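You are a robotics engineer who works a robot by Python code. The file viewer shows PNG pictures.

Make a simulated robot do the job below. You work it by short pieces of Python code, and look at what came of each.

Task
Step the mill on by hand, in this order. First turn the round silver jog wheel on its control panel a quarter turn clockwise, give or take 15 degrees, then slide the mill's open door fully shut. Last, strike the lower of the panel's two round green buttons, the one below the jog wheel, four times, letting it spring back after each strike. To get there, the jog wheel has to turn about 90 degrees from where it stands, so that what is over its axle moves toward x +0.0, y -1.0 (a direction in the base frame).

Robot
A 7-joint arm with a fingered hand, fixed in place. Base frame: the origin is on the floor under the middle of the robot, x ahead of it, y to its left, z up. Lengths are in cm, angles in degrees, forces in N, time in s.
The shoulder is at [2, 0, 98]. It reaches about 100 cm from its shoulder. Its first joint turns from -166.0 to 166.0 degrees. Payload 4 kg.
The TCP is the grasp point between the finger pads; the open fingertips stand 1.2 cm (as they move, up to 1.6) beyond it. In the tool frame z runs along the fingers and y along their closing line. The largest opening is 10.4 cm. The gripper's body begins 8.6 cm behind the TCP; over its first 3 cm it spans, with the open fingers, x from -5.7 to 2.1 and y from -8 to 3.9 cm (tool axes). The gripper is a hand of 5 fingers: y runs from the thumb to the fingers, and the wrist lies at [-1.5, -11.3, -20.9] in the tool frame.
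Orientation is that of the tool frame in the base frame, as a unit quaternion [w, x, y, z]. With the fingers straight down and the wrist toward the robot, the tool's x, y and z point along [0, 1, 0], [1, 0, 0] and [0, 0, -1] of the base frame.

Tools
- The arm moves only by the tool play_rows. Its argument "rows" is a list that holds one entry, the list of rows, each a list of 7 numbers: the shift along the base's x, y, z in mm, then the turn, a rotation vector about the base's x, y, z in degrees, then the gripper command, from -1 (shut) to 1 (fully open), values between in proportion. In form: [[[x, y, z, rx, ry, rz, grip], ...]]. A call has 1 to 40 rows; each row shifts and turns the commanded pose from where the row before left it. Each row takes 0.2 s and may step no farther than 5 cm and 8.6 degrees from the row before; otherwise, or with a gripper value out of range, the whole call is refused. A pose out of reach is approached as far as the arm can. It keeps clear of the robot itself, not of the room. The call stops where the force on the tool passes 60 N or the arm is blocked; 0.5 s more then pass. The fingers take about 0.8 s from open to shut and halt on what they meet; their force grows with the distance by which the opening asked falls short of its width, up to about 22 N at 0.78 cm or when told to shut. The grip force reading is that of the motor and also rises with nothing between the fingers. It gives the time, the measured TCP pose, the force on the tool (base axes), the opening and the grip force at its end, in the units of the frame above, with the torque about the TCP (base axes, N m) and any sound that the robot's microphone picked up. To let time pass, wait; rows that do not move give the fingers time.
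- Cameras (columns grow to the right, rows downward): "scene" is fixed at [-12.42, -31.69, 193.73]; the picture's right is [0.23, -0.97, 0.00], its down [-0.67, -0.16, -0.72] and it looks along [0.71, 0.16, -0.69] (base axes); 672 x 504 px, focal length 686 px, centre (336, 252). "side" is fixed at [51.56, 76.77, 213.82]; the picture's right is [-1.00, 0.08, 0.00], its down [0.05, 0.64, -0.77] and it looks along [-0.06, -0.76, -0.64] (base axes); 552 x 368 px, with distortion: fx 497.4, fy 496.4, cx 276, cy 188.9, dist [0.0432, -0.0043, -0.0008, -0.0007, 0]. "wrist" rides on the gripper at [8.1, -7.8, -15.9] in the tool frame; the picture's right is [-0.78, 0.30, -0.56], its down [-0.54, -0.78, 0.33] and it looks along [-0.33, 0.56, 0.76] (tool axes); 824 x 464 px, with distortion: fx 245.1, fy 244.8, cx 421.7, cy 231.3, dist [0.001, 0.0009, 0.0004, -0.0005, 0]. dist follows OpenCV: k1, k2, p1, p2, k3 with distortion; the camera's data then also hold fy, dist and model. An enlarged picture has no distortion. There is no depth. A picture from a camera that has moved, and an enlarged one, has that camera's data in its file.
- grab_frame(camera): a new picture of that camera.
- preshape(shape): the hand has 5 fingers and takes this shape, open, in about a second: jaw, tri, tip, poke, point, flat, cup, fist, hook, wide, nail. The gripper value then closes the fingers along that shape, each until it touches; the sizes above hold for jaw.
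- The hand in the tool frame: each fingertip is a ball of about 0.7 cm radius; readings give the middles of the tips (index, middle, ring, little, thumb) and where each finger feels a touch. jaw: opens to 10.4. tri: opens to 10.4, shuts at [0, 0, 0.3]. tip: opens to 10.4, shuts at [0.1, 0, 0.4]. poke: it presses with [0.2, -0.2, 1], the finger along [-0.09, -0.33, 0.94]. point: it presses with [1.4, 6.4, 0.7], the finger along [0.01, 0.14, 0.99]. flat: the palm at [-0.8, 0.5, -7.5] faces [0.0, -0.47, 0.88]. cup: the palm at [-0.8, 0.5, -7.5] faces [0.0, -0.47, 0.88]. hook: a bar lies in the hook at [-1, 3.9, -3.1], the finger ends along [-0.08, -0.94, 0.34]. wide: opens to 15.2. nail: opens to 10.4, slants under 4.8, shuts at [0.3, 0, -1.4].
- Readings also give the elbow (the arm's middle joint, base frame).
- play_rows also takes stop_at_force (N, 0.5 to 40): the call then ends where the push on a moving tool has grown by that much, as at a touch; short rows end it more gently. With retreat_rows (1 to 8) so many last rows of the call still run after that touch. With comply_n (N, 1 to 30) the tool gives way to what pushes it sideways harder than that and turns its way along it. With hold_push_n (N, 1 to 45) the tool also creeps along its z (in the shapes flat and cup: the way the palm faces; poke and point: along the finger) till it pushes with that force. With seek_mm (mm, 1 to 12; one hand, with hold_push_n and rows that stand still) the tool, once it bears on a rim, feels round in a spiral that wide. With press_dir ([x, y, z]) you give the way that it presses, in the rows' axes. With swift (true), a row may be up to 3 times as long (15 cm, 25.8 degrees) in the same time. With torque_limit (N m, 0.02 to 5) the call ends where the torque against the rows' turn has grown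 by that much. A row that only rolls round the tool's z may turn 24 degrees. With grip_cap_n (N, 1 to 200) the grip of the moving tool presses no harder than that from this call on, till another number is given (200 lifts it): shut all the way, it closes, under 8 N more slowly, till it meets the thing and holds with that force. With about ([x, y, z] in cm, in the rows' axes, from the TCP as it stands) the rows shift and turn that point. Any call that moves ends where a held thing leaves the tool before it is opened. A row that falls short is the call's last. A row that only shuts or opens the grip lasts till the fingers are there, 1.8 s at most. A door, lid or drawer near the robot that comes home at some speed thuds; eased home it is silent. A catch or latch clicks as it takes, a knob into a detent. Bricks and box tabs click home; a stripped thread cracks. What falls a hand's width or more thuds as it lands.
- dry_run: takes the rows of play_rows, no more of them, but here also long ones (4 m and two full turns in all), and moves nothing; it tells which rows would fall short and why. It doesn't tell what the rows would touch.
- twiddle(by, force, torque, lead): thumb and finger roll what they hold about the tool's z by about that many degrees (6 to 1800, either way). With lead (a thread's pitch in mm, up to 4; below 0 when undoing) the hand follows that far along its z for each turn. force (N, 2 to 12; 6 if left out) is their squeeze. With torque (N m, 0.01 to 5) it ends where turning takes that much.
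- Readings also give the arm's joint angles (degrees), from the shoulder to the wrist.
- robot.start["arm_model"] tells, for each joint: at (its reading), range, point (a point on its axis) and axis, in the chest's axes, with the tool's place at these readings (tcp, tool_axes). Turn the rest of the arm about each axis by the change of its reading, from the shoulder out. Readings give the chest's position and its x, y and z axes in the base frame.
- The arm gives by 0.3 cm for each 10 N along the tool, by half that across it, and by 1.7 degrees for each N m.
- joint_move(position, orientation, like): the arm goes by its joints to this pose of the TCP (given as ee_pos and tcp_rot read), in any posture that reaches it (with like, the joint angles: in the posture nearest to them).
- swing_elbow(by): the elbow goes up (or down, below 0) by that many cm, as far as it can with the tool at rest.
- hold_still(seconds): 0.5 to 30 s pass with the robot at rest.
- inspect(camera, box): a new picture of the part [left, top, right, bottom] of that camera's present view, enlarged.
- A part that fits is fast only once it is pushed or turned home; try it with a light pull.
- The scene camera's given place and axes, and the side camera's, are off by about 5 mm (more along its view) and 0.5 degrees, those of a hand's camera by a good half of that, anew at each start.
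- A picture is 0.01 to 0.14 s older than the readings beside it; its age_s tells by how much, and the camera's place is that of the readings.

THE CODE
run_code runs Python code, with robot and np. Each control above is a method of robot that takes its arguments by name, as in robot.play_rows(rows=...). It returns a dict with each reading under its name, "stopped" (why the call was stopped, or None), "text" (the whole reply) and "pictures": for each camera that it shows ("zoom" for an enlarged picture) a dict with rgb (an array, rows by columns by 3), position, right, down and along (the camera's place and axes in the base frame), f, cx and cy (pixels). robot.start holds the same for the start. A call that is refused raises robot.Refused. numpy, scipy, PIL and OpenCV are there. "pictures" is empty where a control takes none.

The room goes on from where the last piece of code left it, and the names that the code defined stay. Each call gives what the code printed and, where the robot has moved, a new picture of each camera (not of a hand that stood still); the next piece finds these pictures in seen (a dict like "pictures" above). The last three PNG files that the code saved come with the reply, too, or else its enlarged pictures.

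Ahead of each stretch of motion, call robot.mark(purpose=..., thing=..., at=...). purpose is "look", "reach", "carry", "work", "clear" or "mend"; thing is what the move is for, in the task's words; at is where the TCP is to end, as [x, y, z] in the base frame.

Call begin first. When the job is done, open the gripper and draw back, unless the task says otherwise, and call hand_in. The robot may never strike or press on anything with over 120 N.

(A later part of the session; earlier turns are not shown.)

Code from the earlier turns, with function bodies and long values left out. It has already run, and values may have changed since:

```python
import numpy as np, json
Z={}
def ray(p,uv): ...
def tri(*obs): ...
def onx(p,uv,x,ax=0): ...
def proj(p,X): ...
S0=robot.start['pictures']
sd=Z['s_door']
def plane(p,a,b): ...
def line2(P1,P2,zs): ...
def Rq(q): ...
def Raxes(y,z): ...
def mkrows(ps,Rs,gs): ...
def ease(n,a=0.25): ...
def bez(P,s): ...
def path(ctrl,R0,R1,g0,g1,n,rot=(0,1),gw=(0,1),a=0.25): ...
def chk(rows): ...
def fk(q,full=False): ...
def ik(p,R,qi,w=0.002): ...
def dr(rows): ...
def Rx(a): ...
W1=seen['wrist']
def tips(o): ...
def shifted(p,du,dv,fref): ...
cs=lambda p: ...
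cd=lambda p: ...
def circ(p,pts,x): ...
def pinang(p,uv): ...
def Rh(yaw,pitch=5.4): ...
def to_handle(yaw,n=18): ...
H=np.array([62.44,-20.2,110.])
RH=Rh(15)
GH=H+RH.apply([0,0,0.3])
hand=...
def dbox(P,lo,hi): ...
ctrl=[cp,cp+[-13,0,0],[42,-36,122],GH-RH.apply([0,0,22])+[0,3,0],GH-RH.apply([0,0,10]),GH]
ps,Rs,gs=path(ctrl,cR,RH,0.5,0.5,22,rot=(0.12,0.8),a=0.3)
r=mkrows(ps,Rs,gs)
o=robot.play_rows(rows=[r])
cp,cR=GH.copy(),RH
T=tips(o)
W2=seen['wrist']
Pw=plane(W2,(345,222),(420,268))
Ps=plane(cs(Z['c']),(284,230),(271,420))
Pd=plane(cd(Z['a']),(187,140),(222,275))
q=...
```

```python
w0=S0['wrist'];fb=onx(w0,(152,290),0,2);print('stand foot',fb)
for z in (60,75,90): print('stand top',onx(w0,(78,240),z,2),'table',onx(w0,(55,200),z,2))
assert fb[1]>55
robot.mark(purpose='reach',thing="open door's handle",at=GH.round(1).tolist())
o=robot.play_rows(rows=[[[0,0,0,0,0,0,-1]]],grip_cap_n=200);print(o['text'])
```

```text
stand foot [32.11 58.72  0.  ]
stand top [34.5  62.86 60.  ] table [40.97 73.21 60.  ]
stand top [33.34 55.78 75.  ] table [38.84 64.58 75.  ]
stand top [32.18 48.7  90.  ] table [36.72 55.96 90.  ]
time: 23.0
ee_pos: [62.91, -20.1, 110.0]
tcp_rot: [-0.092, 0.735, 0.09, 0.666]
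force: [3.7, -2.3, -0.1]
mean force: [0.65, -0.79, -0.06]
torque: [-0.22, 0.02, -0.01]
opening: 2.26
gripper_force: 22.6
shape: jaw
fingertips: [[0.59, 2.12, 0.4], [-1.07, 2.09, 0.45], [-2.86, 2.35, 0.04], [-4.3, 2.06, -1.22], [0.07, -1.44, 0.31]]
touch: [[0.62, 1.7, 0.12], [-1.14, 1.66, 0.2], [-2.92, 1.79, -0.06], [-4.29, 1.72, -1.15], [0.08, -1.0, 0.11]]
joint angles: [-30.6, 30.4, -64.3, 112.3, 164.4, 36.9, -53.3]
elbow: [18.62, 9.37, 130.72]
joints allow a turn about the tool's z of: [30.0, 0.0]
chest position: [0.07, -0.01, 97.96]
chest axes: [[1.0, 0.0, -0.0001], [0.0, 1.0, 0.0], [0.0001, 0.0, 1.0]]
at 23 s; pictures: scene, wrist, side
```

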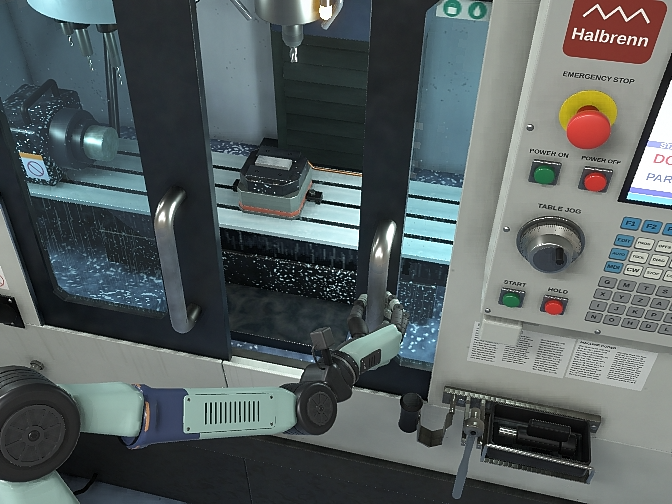

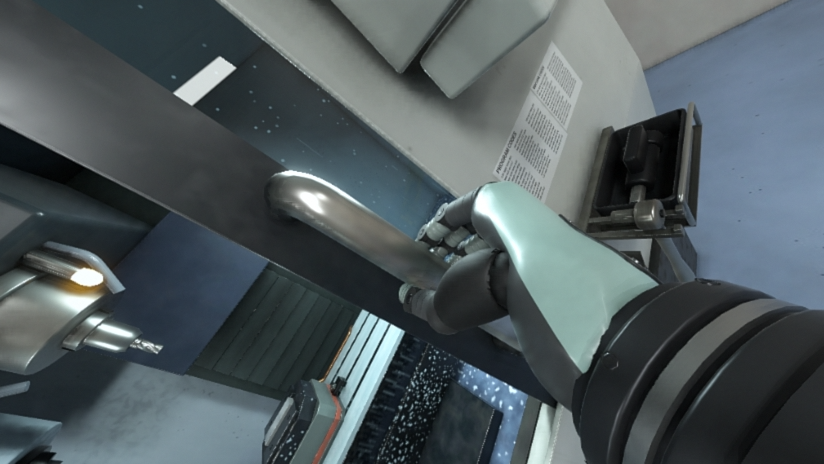

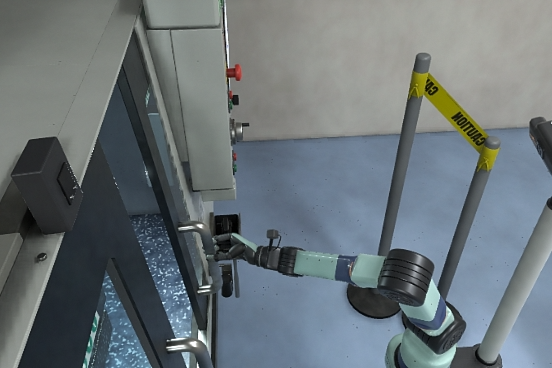

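```python
s=ease(18,0.35)
r=[[0,float(230*(s[i+1]-s[i])),0,0,0,0,-1] for i in range(18)];print(chk(r))
robot.mark(purpose='work',thing='open door',at=[62.8,5.2,110])
o=robot.play_rows(rows=[r]);print(o['text'])
Z['a']=robot.inspect(camera='scene',box=[130,160,370,400])['pictures']['zoom']
```

```text
(18, np.float64(17.1), np.float64(0.0))
time: 27.1
ee_pos: [62.86, 2.41, 109.94]
tcp_rot: [-0.088, 0.735, 0.09, 0.667]
force: [8.4, -11.2, -3.3]
torque: [-0.35, 0.06, 0.04]
opening: 2.29
gripper_force: 22.0
shape: jaw
fingertips: [[0.56, 2.19, 0.4], [-1.16, 2.28, 0.35], [-2.7, 2.53, 0.01], [-4.33, 2.33, -1.22], [0.1, -1.22, 0.24]]
touch: [[0.48, 1.89, 0.19], [-1.13, 1.92, 0.17], [-2.7, 2.04, -0.17], [-4.32, 1.88, -1.05], [-0.01, -0.86, 0.04]]
joint angles: [-73.8, 68.1, -98.2, 115.4, 149.0, 20.2, 3.7]
elbow: [11.71, 33.95, 111.91]
joints allow a turn about the tool's z of: [60.0, -30.0]
chest position: [0.09, -0.04, 97.96]
chest axes: [[1.0, 0.0, -0.0003], [0.0, 1.0, 0.0004], [0.0003, -0.0004, 1.0]]
at 27 s; pictures: scene, wrist, side, 071_zoom.png
```

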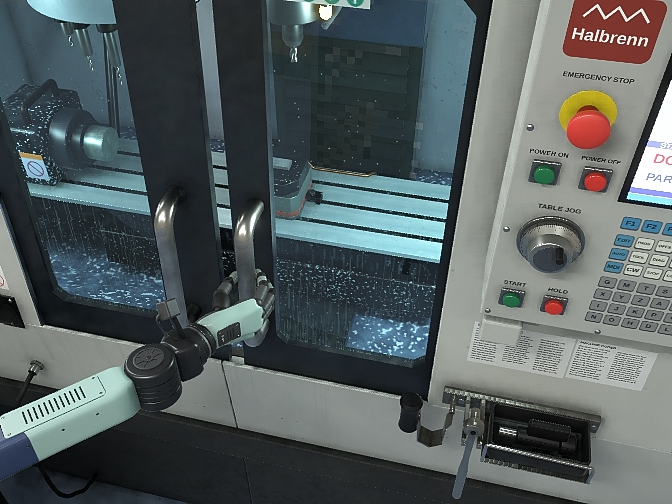

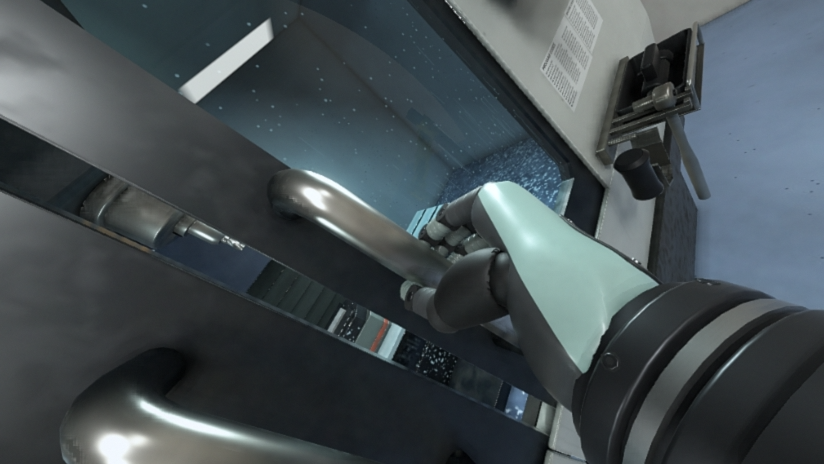

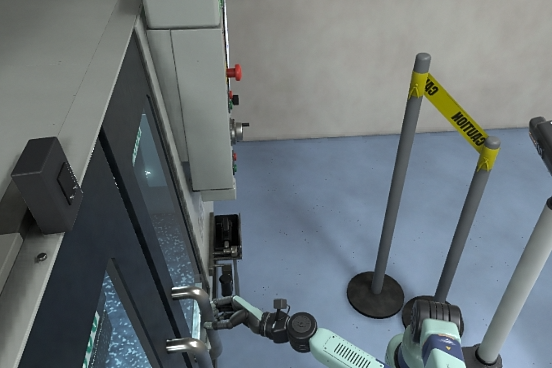

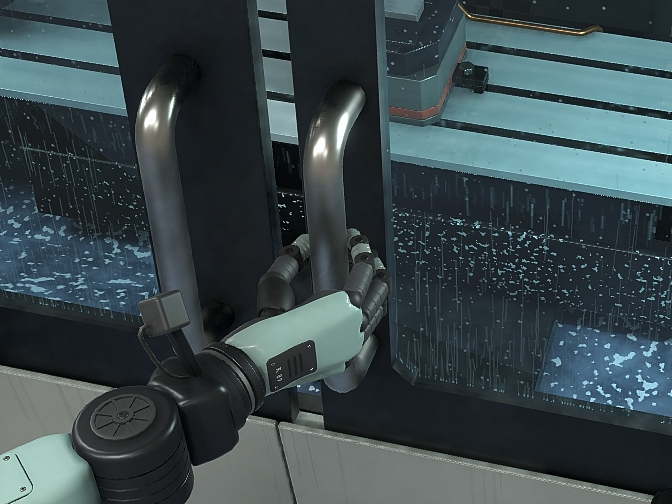

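```python
a=cs(Z['a']);print(onx(a,(248,5),70.6),onx(a,(289,5),70.6),onx(a,(294,418),66.3),onx(a,(323,425),66.3))
r=[[0,d,0,0,0,0,-1] for d in (3,4.5,5,5,4,3.5,3,2.5,2.5,2,2,2)]
robot.mark(purpose='work',thing='open door',at=[62.8,5.4,110])
o=robot.play_rows(rows=[r],stop_at_force=12);print(o['text'])
Z['a']=robot.inspect(camera='scene',box=[130,160,370,400])['pictures']['zoom']
Z['b']=robot.inspect(camera='scene',box=[600,70,672,220])['pictures']['zoom']
```

```text
[ 70.6    9.72 127.31] [ 70.6    6.31 127.88] [66.3   9.88 80.87] [66.3   6.94 80.64]
time: 30.1
ee_pos: [62.89, 5.56, 109.92]
tcp_rot: [-0.085, 0.736, 0.086, 0.666]
force: [9.4, -20.5, -0.2]
torque: [-0.34, 0.1, -0.01]
opening: 2.33
gripper_force: 22.0
shape: jaw
fingertips: [[0.6, 2.58, 0.52], [-1.05, 2.57, 0.48], [-2.78, 2.89, 0.12], [-4.26, 2.87, -1.2], [0.16, -0.93, 0.08]]
touch: [[0.65, 2.38, 0.12], [-1.12, 2.23, 0.21], [-2.76, 2.39, -0.12], [-4.25, 2.34, -1.13], [0.15, -0.44, -0.1]]
joint angles: [-77.7, 68.9, -97.9, 113.8, 144.3, 14.4, 9.5]
elbow: [9.64, 34.59, 111.59]
joints allow a turn about the tool's z of: [60.0, -40.0]
chest position: [0.02, -0.12, 98.04]
chest axes: [[1.0, 0.0, -0.0003], [0.0, 1.0, 0.0007], [0.0003, -0.0007, 1.0]]
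heard: thud
at 30 s; pictures: scene, wrist, side, 074_zoom.png, 075_zoom.png
```

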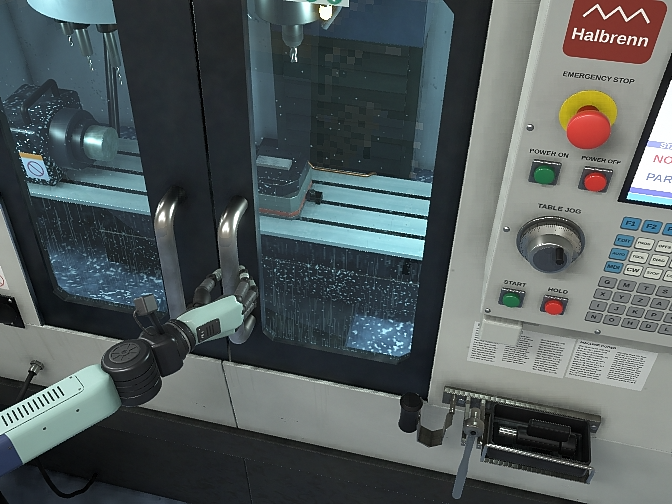

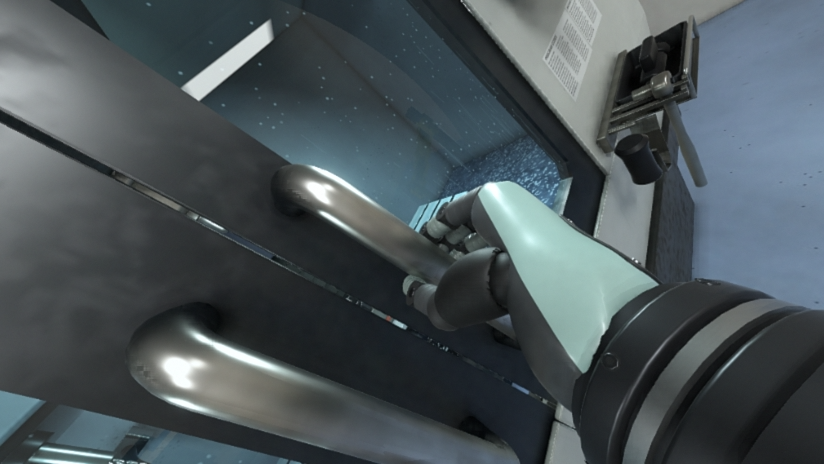

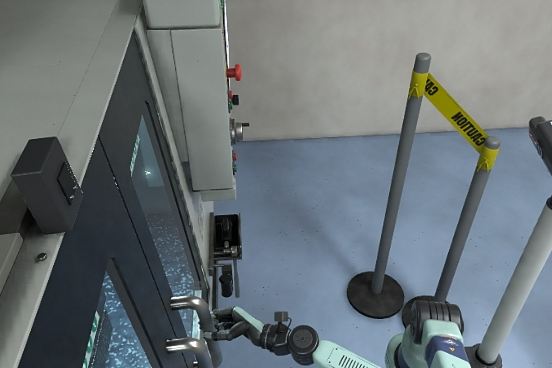

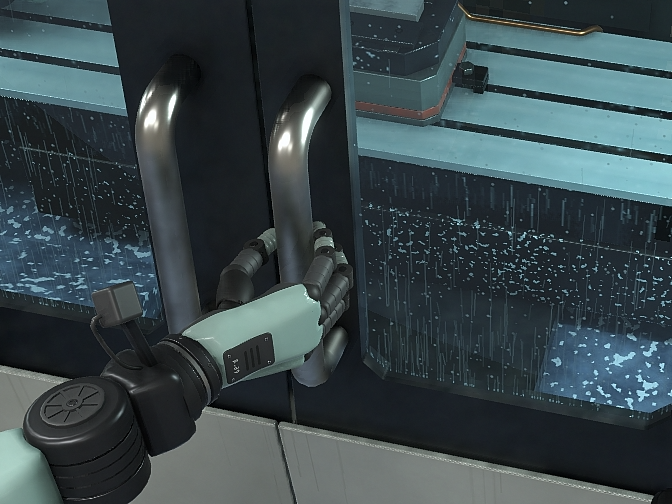

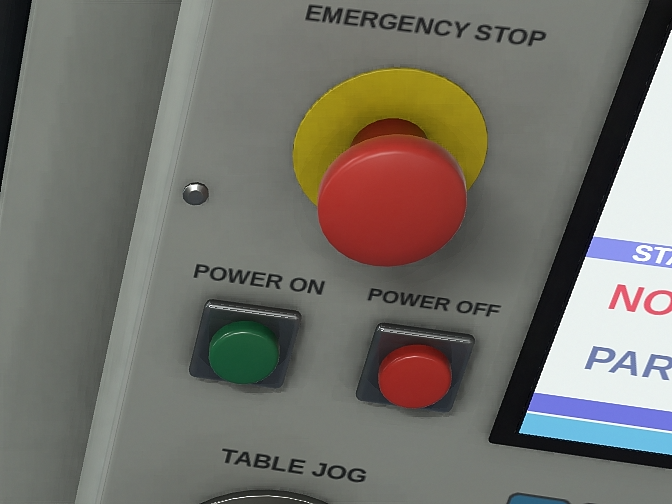

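```python
Z['a']=robot.inspect(camera='wrist',box=[440,330,640,464])['pictures']['zoom']
Z['b']=robot.inspect(camera='wrist',box=[130,150,400,350])['pictures']['zoom']
Z['c']=robot.inspect(camera='scene',box=[180,310,292,394])['pictures']['zoom']
W3=seen['wrist'];print(W3['position'])
```

```text
[ 46.32   9.39 119.62]
at 30 s; pictures: 077_zoom.png, 078_zoom.png, 079_zoom.png
```

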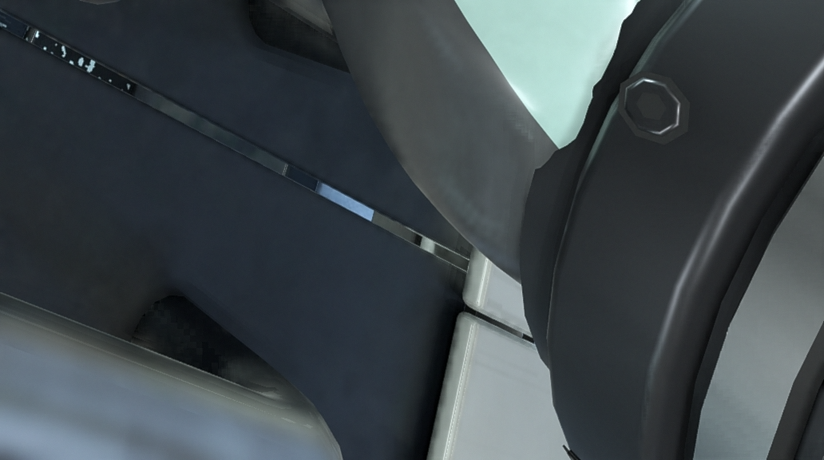

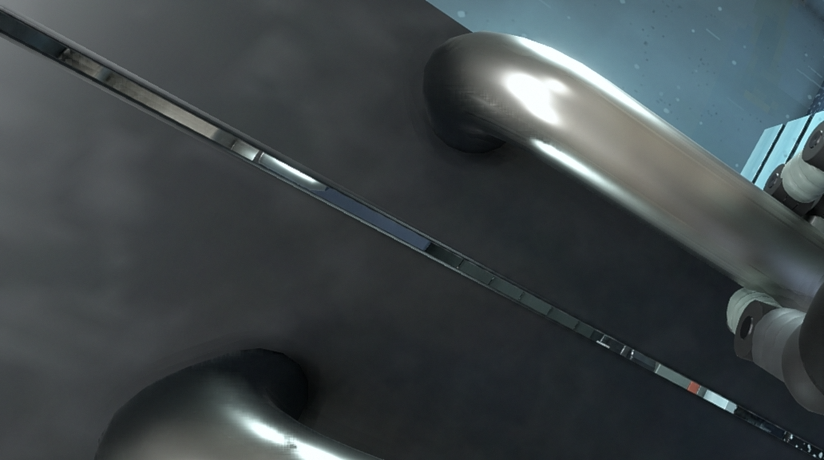

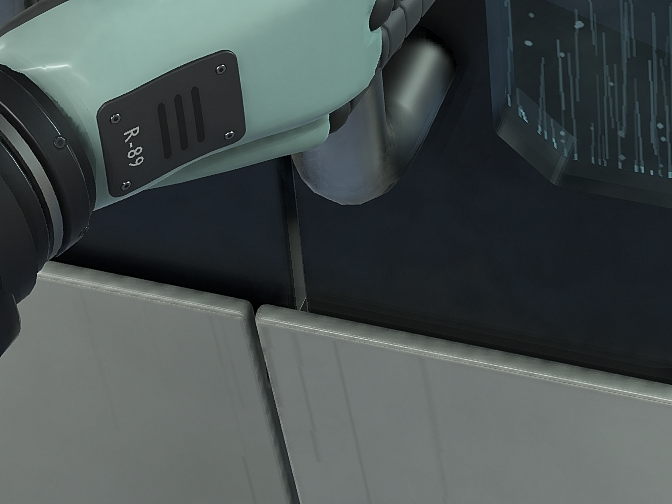

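```python
B=np.array([53.88,-40.04,124.33])
fdir=np.array([-0.09,-0.33,0.94]);fdir/=np.linalg.norm(fdir);ptip=np.array([0.2,-0.2,1.0])
cp=np.array([62.75,5.5,110.0]);cR=RH
for yaw,pitch in ((-19,-5),(-12,0),(-5,0)):
    RB=Rh(yaw,pitch);preB=B-[4.5,0,0]-RB.apply(ptip)
    ps,Rs,gs=path([cp,cp-RH.apply([0,0,17]),[46,-12,116],[41,-38,124],preB],cR,RB,0.4,0.4,22,rot=(0.12,0.95),a=0.3);r=mkrows(ps,Rs,gs)
    print(yaw,pitch,RB.apply(fdir).round(2),preB.round(2),chk(r),dr([[0,-12,0,0,0,0,.4]]+r+[[10,0,0,0,0,0,.4]]*6))
    q=np.array(o['joint angles'])
    for p,R in list(zip(ps,Rs))[::2]:
        q,e=ik(p,R,q);P=p+R.apply(hand)
        print('  ',p.round(1),q.round(0),fk(q,True)[2][3].round(0),'panel',dbox(P,np.array([53.8,-100,113]),np.array([70,-35.3,180])).round(1),'bar',R.inv().apply(np.array([62.4,4.75,110])-p).round(1))
```

```text
-19 -5 [ 1.    0.01 -0.  ] [ 48.39 -39.9  124.04] (22, np.float64(32.6), np.float64(2.5)) every row is in reach
   [ 62.8   5.5 110. ] [-77.  69. -98. 114. 145.  17.   9.] [ 10.  35. 112.] panel 33.0 bar [-0.   0.6 -0.5]
   [ 61.3   5.1 110.2] [ -79.   69. -100.  117.  145.   18.    9.] [  9.  35. 112.] panel 32.6 bar [-0.   0.6  1. ]
   [ 57.4   3.4 110.7] [ -83.   68. -104.  123.  144.   21.    7.] [  7.  35. 112.] panel 30.9 bar [-0.3 -0.   5.2]
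   [ 52.9  -0.2 112. ] [ -86.   67. -109.  130.  142.   22.    6.] [  4.  35. 113.] panel 27.6 bar [-1.3 -3.  10.5]
   [ 49.4  -5.5 113.7] [ -85.   65. -115.  134.  140.   24.    4.] [  5.  34. 114.] panel 23.6 bar [-3.1 -8.6 14.3]
   [ 47.2 -11.3 115.6] [ -79.   63. -119.  135.  139.   28.    1.] [  9.  33. 115.] panel 19.2 bar [ -5.4 -15.5  15.9]
   [ 45.8 -17.4 117.5] [ -71.   60. -121.  133.  140.   31.   -2.] [ 13.  31. 117.] panel 14.3 bar [ -7.8 -22.8  15.5]
   [ 44.9 -23.5 119.4] [ -61.   56. -120.  130.  141.   33.   -4.] [ 17.  28. 119.] panel 10.3 bar [-10.2 -30.2  13.3]
   [ 44.7 -29.8 121.3] [ -50.   53. -116.  124.  143.   33.   -5.] [ 22.  23. 121.] panel 8.8 bar [-12.5 -37.3   9.3]
   [ 45.3 -35.5 123. ] [ -40.   52. -111.  118.  145.   31.   -4.] [ 25.  19. 121.] panel 7.1 bar [-14.3 -43.1   3.7]
   [ 47.1 -39.2 123.9] [ -33.   52. -107.  111.  146.   28.   -3.] [ 27.  16. 122.] panel 3.4 bar [-15.2 -46.1  -1. ]
   [ 48.4 -39.9 124. ] [ -31.   52. -105.  109.  147.   27.   -2.] [ 28.  15. 121.] panel 2.0 bar [-15.2 -46.4  -2.5]
-12 0 [ 0.99  0.13 -0.09] [ 48.36 -40.03 124.13] (22, np.float64(32.7), np.float64(1.9)) every row is in reach
   [ 62.8   5.5 110. ] [-77.  69. -98. 114. 145.  17.   9.] [ 10.  35. 112.] panel 33.0 bar [-0.   0.6 -0.5]
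   [ 61.3   5.1 110.2] [ -79.   69. -100.  117.  145.   18.    9.] [  9.  35. 112.] panel 32.6 bar [-0.   0.6  1. ]
   [ 57.4   3.4 110.7] [ -83.   68. -104.  123.  144.   21.    7.] [  7.  35. 112.] panel 30.9 bar [-0.3 -0.   5.2]
   [ 52.8  -0.2 112. ] [ -86.   66. -110.  130.  141.   23.    5.] [  5.  35. 113.] panel 27.5 bar [-1.2 -2.9 10.5]
   [ 49.4  -5.5 113.7] [ -85.   64. -116.  134.  138.   27.    2.] [  5.  34. 115.] panel 23.4 bar [-2.8 -8.2 14.6]
   [ 47.2 -11.3 115.6] [ -79.   60. -121.  135.  137.   31.   -1.] [  8.  32. 117.] panel 19.2 bar [ -4.8 -14.8  16.8]
   [ 45.8 -17.4 117.5] [ -71.   55. -122.  133.  136.   35.   -5.] [ 12.  30. 120.] panel 14.1 bar [ -6.9 -21.9  17.3]
   [ 44.9 -23.6 119.4] [ -61.   50. -121.  129.  136.   37.   -8.] [ 16.  26. 122.] panel 10.0 bar [ -9.  -29.2  16.2]
   [ 44.7 -29.9 121.3] [ -51.   46. -117.  124.  137.   37.  -10.] [ 19.  21. 124.] panel 8.5 bar [-11.1 -36.4  13.7]
   [ 45.3 -35.6 123. ] [ -40.   43. -111.  117.  138.   36.  -10.] [ 22.  17. 126.] panel 8.0 bar [-13.  -42.8   9.7]
   [ 47.1 -39.3 124. ] [ -32.   43. -105.  110.  139.   34.   -9.] [ 24.  14. 126.] panel 4.6 bar [-14.  -46.3   5.9]
   [ 48.4 -40.  124.1] [ -30.   43. -103.  108.  139.   33.   -8.] [ 25.  13. 126.] panel 3.1 bar [-14.1 -46.7   4.4]
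-5 0 [ 0.96  0.25 -0.09] [ 48.37 -40.15 124.13] (22, np.float64(32.7), np.float64(1.4)) every row is in reach
   [ 62.8   5.5 110. ] [-77.  69. -98. 114. 145.  17.   9.] [ 10.  35. 112.] panel 33.0 bar [-0.   0.6 -0.5]
   [ 61.3   5.1 110.2] [ -79.   69. -100.  117.  145.   18.    9.] [  9.  35. 112.] panel 32.6 bar [-0.   0.6  1. ]
   [ 57.4   3.4 110.7] [ -83.   68. -104.  123.  144.   21.    7.] [  7.  35. 112.] panel 30.9 bar [-0.3 -0.   5.2]
   [ 52.8  -0.3 112. ] [ -86.   66. -110.  130.  141.   25.    5.] [  5.  35. 113.] panel 27.5 bar [-1.2 -2.7 10.6]
   [ 49.4  -5.5 113.7] [ -84.   63. -116.  134.  139.   30.    1.] [  6.  34. 115.] panel 23.3 bar [-2.8 -7.8 14.9]
   [ 47.1 -11.4 115.6] [ -77.   59. -121.  135.  137.   36.   -3.] [  9.  32. 118.] panel 19.1 bar [ -4.8 -14.   17.5]
   [ 45.7 -17.5 117.5] [ -69.   53. -123.  133.  136.   40.   -7.] [ 13.  28. 121.] panel 13.9 bar [ -6.9 -20.8  18.6]
   [ 44.9 -23.7 119.4] [ -60.   47. -121.  129.  135.   43.  -11.] [ 16.  24. 124.] panel 9.7 bar [ -9.  -27.9  18.6]
   [ 44.7 -29.9 121.3] [ -49.   41. -117.  123.  135.   44.  -13.] [ 19.  19. 126.] panel 8.0 bar [-11.1 -35.   17.2]
   [ 45.3 -35.7 123. ] [ -37.   38. -109.  116.  136.   43.  -14.] [ 21.  14. 128.] panel 7.6 bar [-13.  -41.5  14.5]
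   [ 47.1 -39.4 124. ] [ -28.   38. -102.  110.  137.   42.  -13.] [ 23.  11. 128.] panel 5.2 bar [-14.  -45.3  11.4]
   [ 48.4 -40.2 124.1] [-26.  38. -99. 107. 137.  41. -12.] [ 23.  10. 128.] panel 3.8 bar [-14.1 -46.   10.1]
at 30 s; pictures: scene, wrist, side
```

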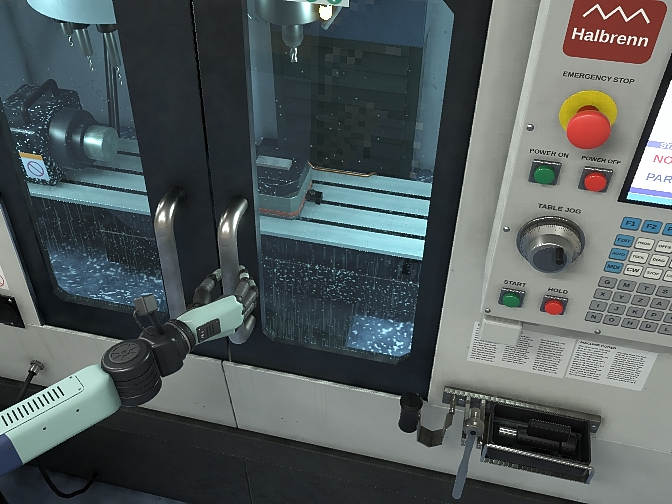

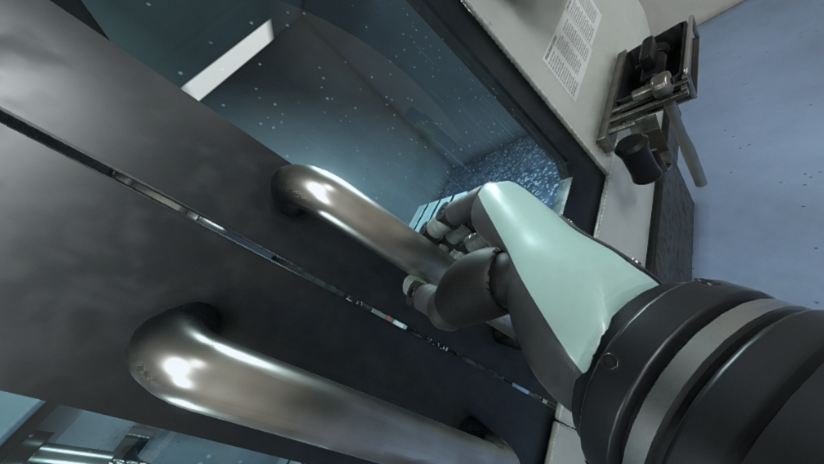

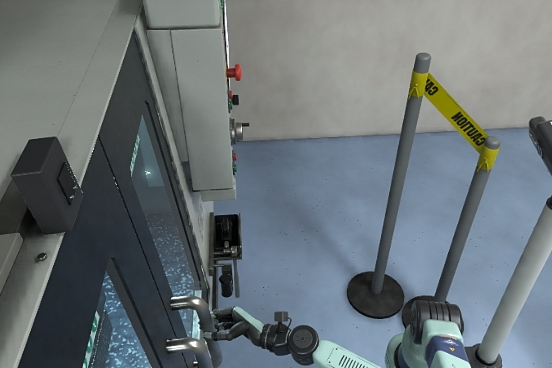

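```python
robot.mark(purpose='clear',thing='door handle',at=[57.4,3.4,110.7])
o=robot.play_rows(rows=[[[-1,-5,0,0,0,0,.4],[-1,-7,0,0,0,0,.4]]]);print(o['ee_pos'],o['opening'],o['force'],o.get('touch'),o['stopped'])
assert o['opening']>6.5 and np.linalg.norm(o['force'])<5
cp=np.array(o['ee_pos'])
RB=Rh(-15,-3);preB=B-[5.5,0,0]-RB.apply(ptip)
ps,Rs,gs=path([cp,cp-RH.apply([0,0,17]),[46,-12,116],[41,-38,124],preB],RH,RB,0.4,0.2,22,rot=(0.12,0.95),gw=(0.3,1),a=0.3);r=mkrows(ps,Rs,gs)
assert 'every row' in dr(r)
robot.mark(purpose='reach',thing='lower green button',at=preB.round(1).tolist())
o=robot.play_rows(rows=[r]);print(o['text'])
assert o['stopped'] is None
o=robot.preshape(shape='poke');print(o['text'])
Z['a']=robot.inspect(camera='side',box=[210,130,302,192])['pictures']['zoom']
Z['b']=robot.inspect(camera='scene',box=[470,215,630,335])['pictures']['zoom']
Z['c']=robot.inspect(camera='wrist',box=[290,160,510,330])['pictures']['zoom']
```

```text
[62.72, 5.53, 110.03] 7.14 [-0.7, 0.2, 0.6] None None
time: 36.1
ee_pos: [47.21, -40.0, 124.11]
tcp_rot: [0.09, 0.684, -0.095, 0.717]
force: [-0.4, -0.6, -0.1]
torque: [-0.01, -0.01, 0.02]
opening: 6.45
gripper_force: 0.2
shape: jaw
fingertips: [[0.64, 3.87, 0.31], [-1.12, 3.8, 0.39], [-2.7, 3.9, 0.03], [-4.23, 4.13, -1.24], [0.02, -4.02, 0.24]]
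joint angles: [-30.6, 47.0, -104.7, 109.8, 143.6, 32.0, -6.7]
elbow: [25.75, 14.04, 123.62]
joints allow a turn about the tool's z of: [30.0, -20.0]
chest position: [-0.03, 0.04, 98.05]
chest axes: [[1.0, 0.0, 0.0], [0.0, 1.0, 0.0], [0.0, 0.0, 1.0]]
time: 37.7
ee_pos: [47.18, -39.99, 124.11]
tcp_rot: [0.09, 0.684, -0.095, 0.717]
force: [0.5, 0.1, 0.6]
torque: [0.02, 0.03, 0.0]
opening: 0.0
gripper_force: 0.1
shape: poke
fingertips: [[0.07, 0.6, 0.5], [-0.89, -0.3, -4.19], [-2.49, -0.68, -5.25], [-3.84, -0.84, -5.76], [1.16, 0.03, -3.78]]
joint angles: [-30.7, 47.0, -104.8, 109.9, 143.5, 32.0, -6.7]
elbow: [25.75, 14.04, 123.62]
chest position: [-0.03, 0.04, 98.05]
chest axes: [[1.0, 0.0, 0.0], [0.0, 1.0, 0.0], [0.0, 0.0, 1.0]]
at 38 s; pictures: scene, wrist, side, 088_zoom.png, 089_zoom.png, 090_zoom.png
```

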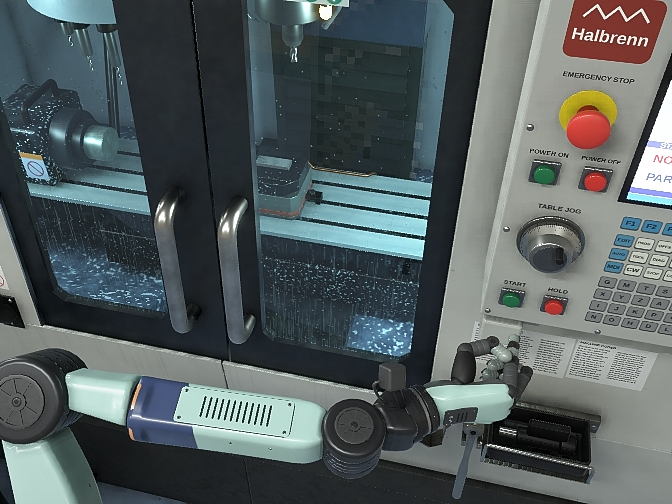

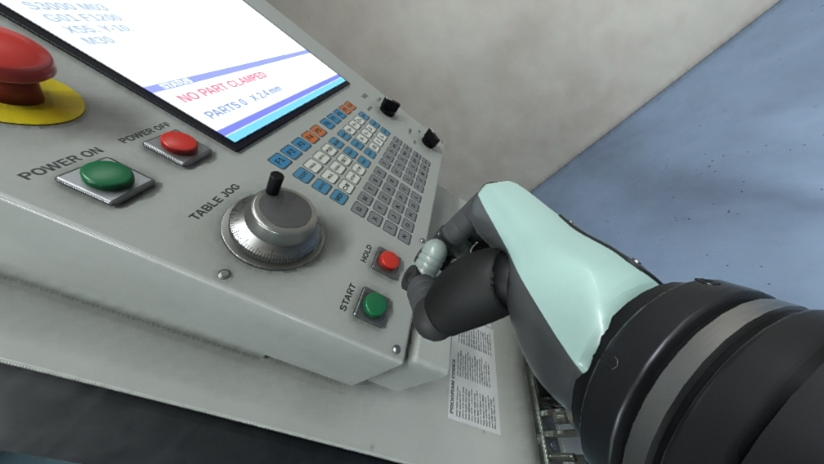

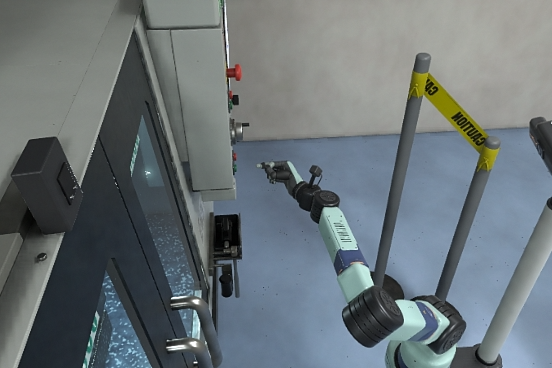

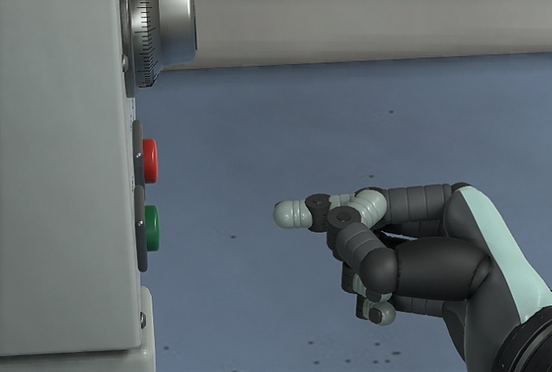

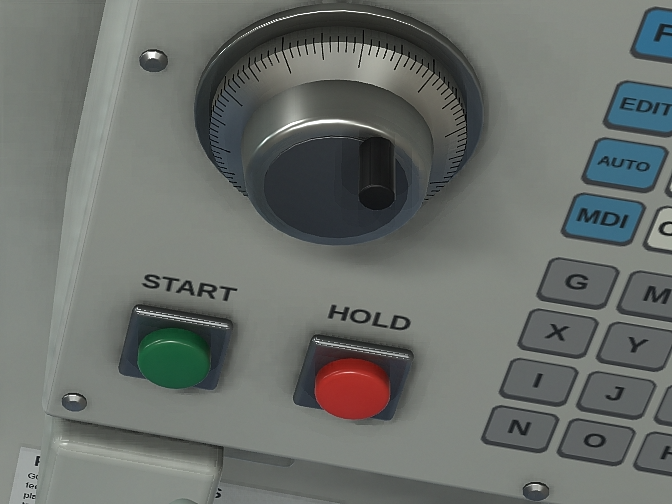

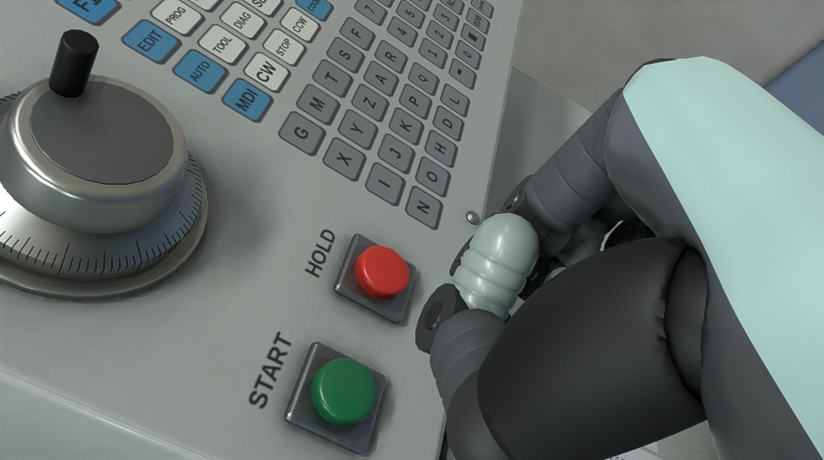

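```python
T=tips(o);print('tip',T[0].round(2),proj(cd(Z['a']),T[0]),proj(cs(seen['scene']),T[0]))
print('start',tri((cs(Z['b']),(173,362)),(cd(Z['a']),(159,228)),(Z['c'],(345,389)),(W1,(333,430))),tri((Z['c'],(345,389)),(W1,(333,430))))
print('dia',72/Z['b']['f']*np.linalg.norm(B-Z['b']['position']),'stands out',(159-146)/Z['a']['f']*np.linalg.norm(B-Z['a']['position']))
Z['d']=robot.inspect(camera='scene',box=[460,280,572,364])['pictures']['zoom'];print(proj(cs(Z['d']),T[0]))
Z['e']=robot.inspect(camera='wrist',box=[120,20,360,160])['pictures']['zoom']
```

```text
tip [ 47.5  -40.7  124.19] [286.91603912 216.36255764] [513.68577968 338.66000269]
start (array([ 53.82, -40.04, 124.4 ]), [0.03, 0.04, 0.11, 0.06]) (array([ 53.44, -39.9 , 124.52]), [0.07, 0.07])
dia 2.407044499016765 stands out 0.6414483766755344
[322.16647396 351.98527774]
at 38 s; pictures: 092_zoom.png, 093_zoom.png
```

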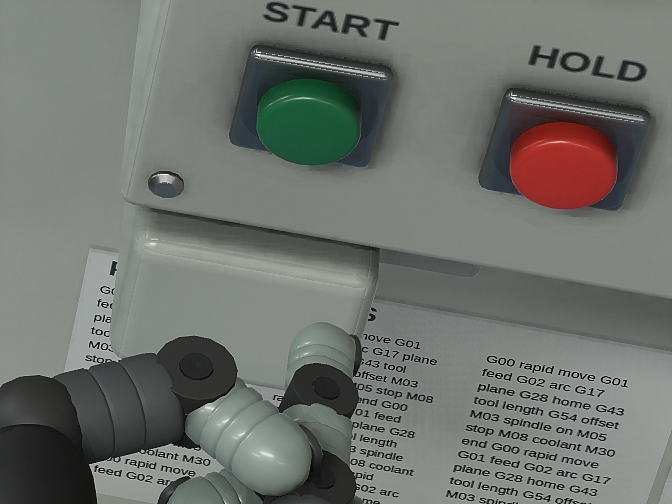

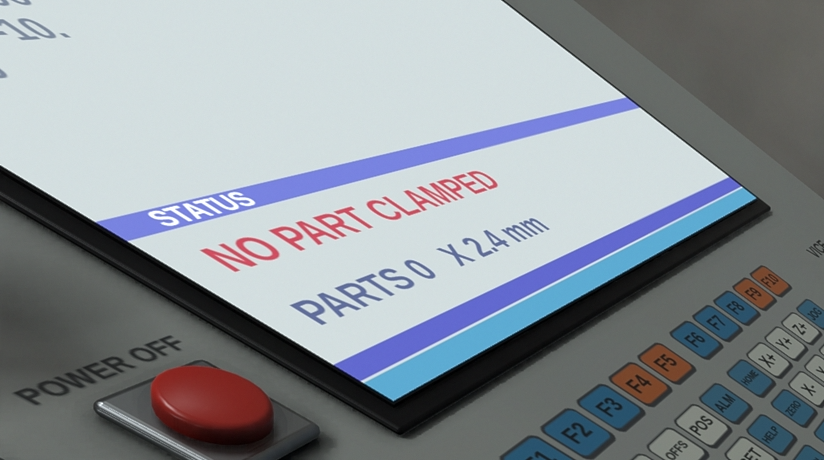

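```python
B=np.array([53.85,-40.04,124.36]);dy,dz=(B-T[0])[1:]*10
xc=o['ee_pos'][0]+(B[0]-0.7-T[0][0]);print('TCP x at touch',xc)
r=[[4.6,dy/6,dz/6,0,0,0,1]]*6+[[5,0,0,0,0,0,1]]*4+[[4,0,0,0,0,0,1],[3,0,0,0,0,0,1]]+[[2.2,0,0,0,0,0,1]]*8+[[-7,0,0,0,0,0,1],[-9,0,0,0,0,0,1]]
r=[[float(x) for x in row] for row in r]
print('deepest command',o['ee_pos'][0]+sum(x[0] for x in r[:-2])/10)
robot.mark(purpose='work',thing='lower green button',at=[round(xc+0.5,1),round(o['ee_pos'][1]+dy/10,1),round(o['ee_pos'][2]+dz/10,1)])
o=robot.play_rows(rows=[r],stop_at_force=11,retreat_rows=2);print(o['text']);print(o['stopped'])
print(tips(o)[0].round(2))
Z['a']=robot.inspect(camera='side',box=[210,130,302,192])['pictures']['zoom']
Z['d']=robot.inspect(camera='scene',box=[460,265,572,349])['pictures']['zoom']
```

```text
TCP x at touch 52.82653423684026
deepest command 54.4
time: 43.1
ee_pos: [51.79, -39.35, 124.19]
tcp_rot: [0.09, 0.683, -0.095, 0.719]
force: [0.0, 0.2, 0.2]
torque: [0.03, -0.01, 0.0]
opening: 0.0
gripper_force: 0.0
shape: poke
fingertips: [[0.21, 0.02, 0.32], [-0.9, -0.38, -4.66], [-2.48, -0.69, -5.48], [-3.68, -0.9, -6.17], [0.63, -0.33, -4.16]]
joint angles: [-29.5, 49.7, -101.1, 104.6, 144.9, 26.8, -3.9]
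elbow: [27.18, 14.2, 122.76]
joints allow a turn about the tool's z of: [20.0, -20.0]
a touch in row 19; it went on from row 21
chest position: [-0.03, 0.04, 98.05]
chest axes: [[1.0, 0.0, 0.0], [0.0, 1.0, 0.0], [0.0, 0.0, 1.0]]
heard: click
None
[ 52.08 -39.45 124.42]
at 43 s; pictures: scene, wrist, side, 095_zoom.png, 096_zoom.png
```

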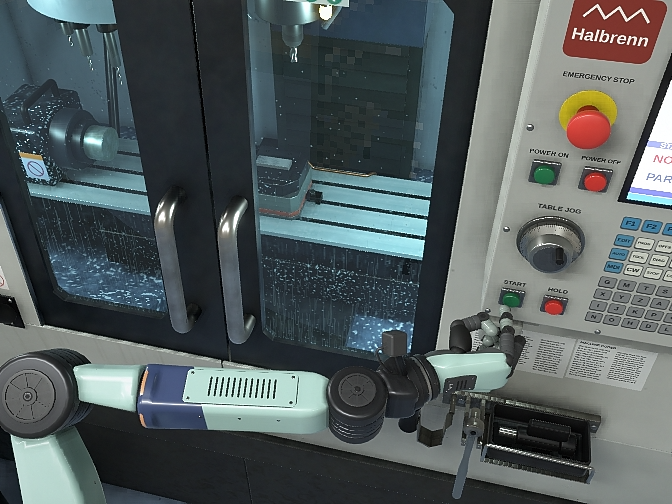

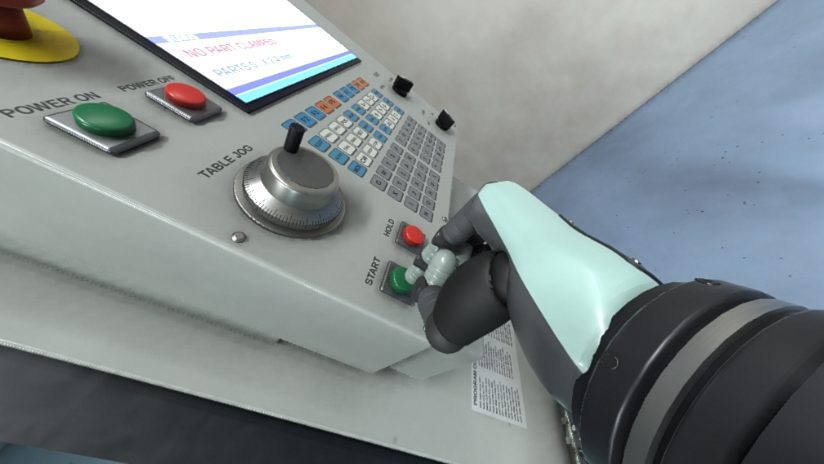

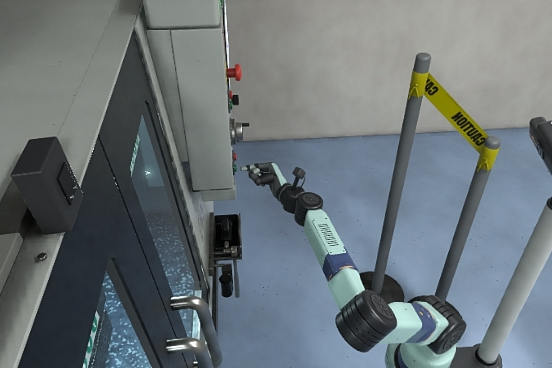

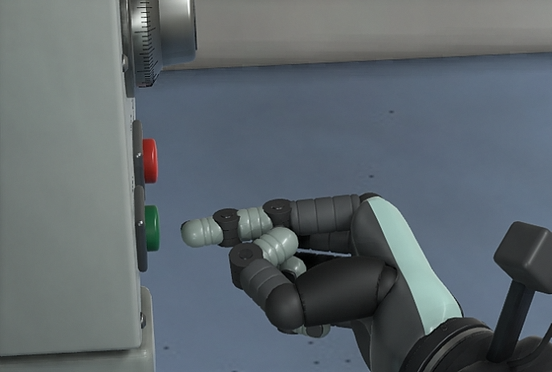

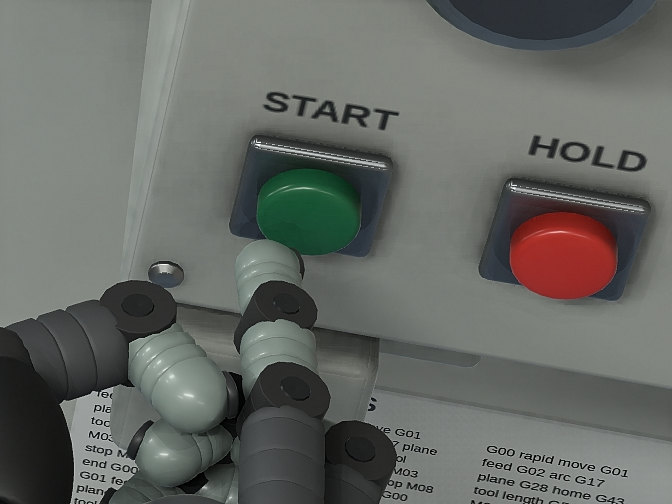

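```python
clicks=1
robot.mark(purpose='work',thing='lower green button',at=[53.4,-39.9,124.2])
for k in range(3):
    t=tips(o)[0];dy=float((B[1]-t[1])*10) if k==0 else 0.
    r=[[3.5,dy/2,0,0,0,0,1],[3.5,dy/2,0,0,0,0,1],[3,0,0,0,0,0,1]]+[[2.2,0,0,0,0,0,1]]*8+[[-7,0,0,0,0,0,1],[-9,0,0,0,0,0,1]]
    o=robot.play_rows(rows=[r],stop_at_force=11,retreat_rows=2)
    L=[l for l in o['text'].split('\n') if l.startswith(('heard','a touch','time'))]
    print(k+2,L,o['ee_pos'],tips(o)[0].round(2),o['force'],o['stopped'])
    if o.get('heard') is None or 'click' not in str(o.get('heard')) or o['stopped'] or tips(o)[0][0]>52.7: break
    clicks+=1
print('clicks',clicks)
Z['a']=robot.inspect(camera='side',box=[210,130,302,192])['pictures']['zoom']
Z['d']=robot.inspect(camera='scene',box=[460,265,572,349])['pictures']['zoom']
```

```text
2 ['time: 46.7', 'a touch in row 10; it went on from row 12', 'heard: click'] [51.8, -39.93, 124.22] [ 52.09 -40.03 124.45] [0.0, 1.5, -0.4] None
3 ['time: 50.3', 'a touch in row 10; it went on from row 12', 'heard: click'] [51.81, -39.89, 124.22] [ 52.03 -39.95 124.44] [0.2, 0.5, -0.4] None
4 ['time: 53.9', 'a touch in row 11; it went on from row 12', 'heard: click'] [51.84, -40.01, 124.21] [ 52.06 -40.07 124.43] [-0.2, -0.2, 0.3] None
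clicks 4
at 54 s; pictures: scene, wrist, side, 101_zoom.png, 102_zoom.png
```

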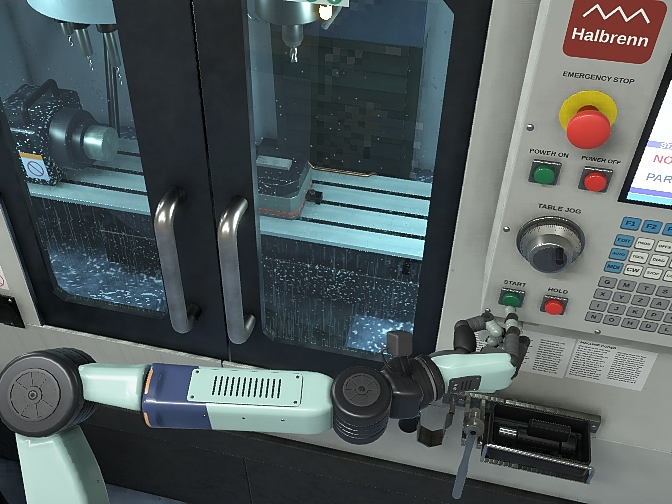

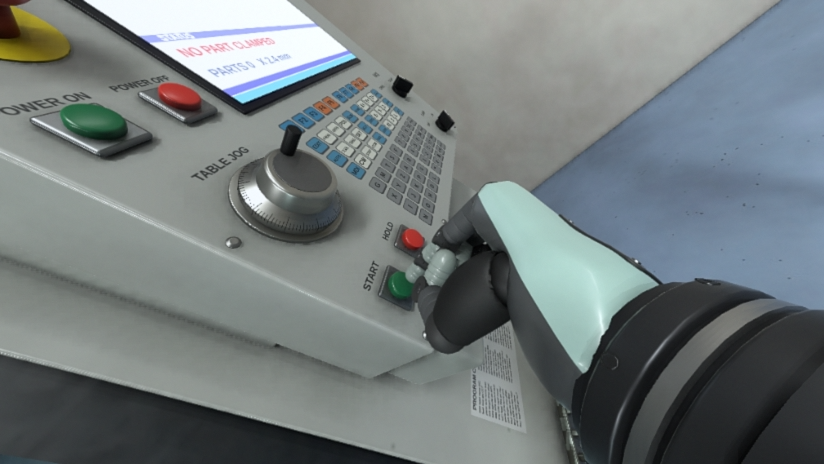

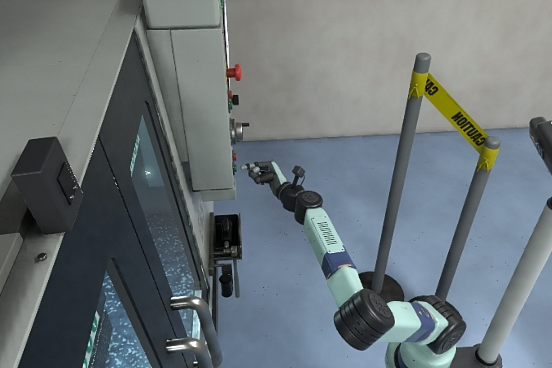

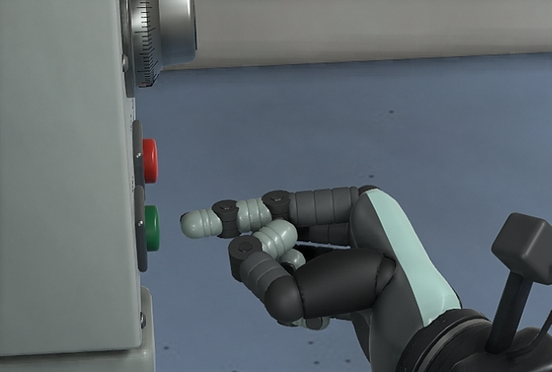

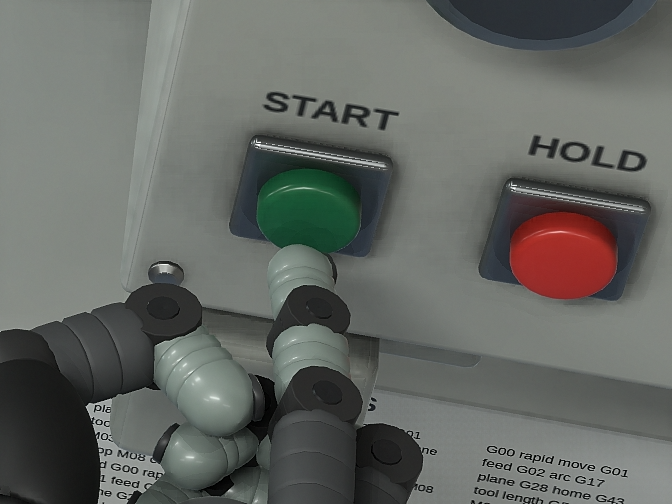

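```python
cp=np.array(o['ee_pos']);E=cp+[-13,3,0]
ps,Rs,gs=path([cp,cp+[-7,0,0],E],RB,RB,1,1,8,a=0.4);r=mkrows(ps,Rs,gs)
assert 'every row' in dr(r)
robot.mark(purpose='clear',thing='lower green button',at=E.round(1).tolist())
o=robot.play_rows(rows=[r]);print(o['ee_pos'],o['stopped'],o.get('heard'))
o=robot.preshape(shape='jaw');print(o['text'])
Z['b']=robot.inspect(camera='scene',box=[495,203,607,287])['pictures']['zoom']
Z['a']=robot.inspect(camera='scene',box=[130,160,370,400])['pictures']['zoom']
Z['e']=robot.inspect(camera='wrist',box=[150,40,450,330])['pictures']['zoom']
```

```text
[38.68, -36.89, 124.16] None None
time: 56.8
ee_pos: [38.68, -36.92, 124.19]
tcp_rot: [0.09, 0.684, -0.094, 0.718]
force: [0.2, -0.4, -0.2]
torque: [0.01, -0.01, 0.0]
opening: 9.42
gripper_force: 0.2
shape: jaw
fingertips: [[0.54, 5.51, 0.44], [-1.07, 5.19, 0.39], [-2.68, 5.11, 0.17], [-4.34, 4.62, -1.35], [-0.04, -5.73, 0.25]]
joint angles: [-40.1, 45.0, -119.0, 121.6, 136.5, 39.9, -7.0]
elbow: [22.88, 17.36, 124.56]
chest position: [-0.03, 0.04, 98.05]
chest axes: [[1.0, 0.0, 0.0], [0.0, 1.0, 0.0], [0.0, 0.0, 1.0]]
at 57 s; pictures: scene, wrist, side, 107_zoom.png, 108_zoom.png, 109_zoom.png
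```

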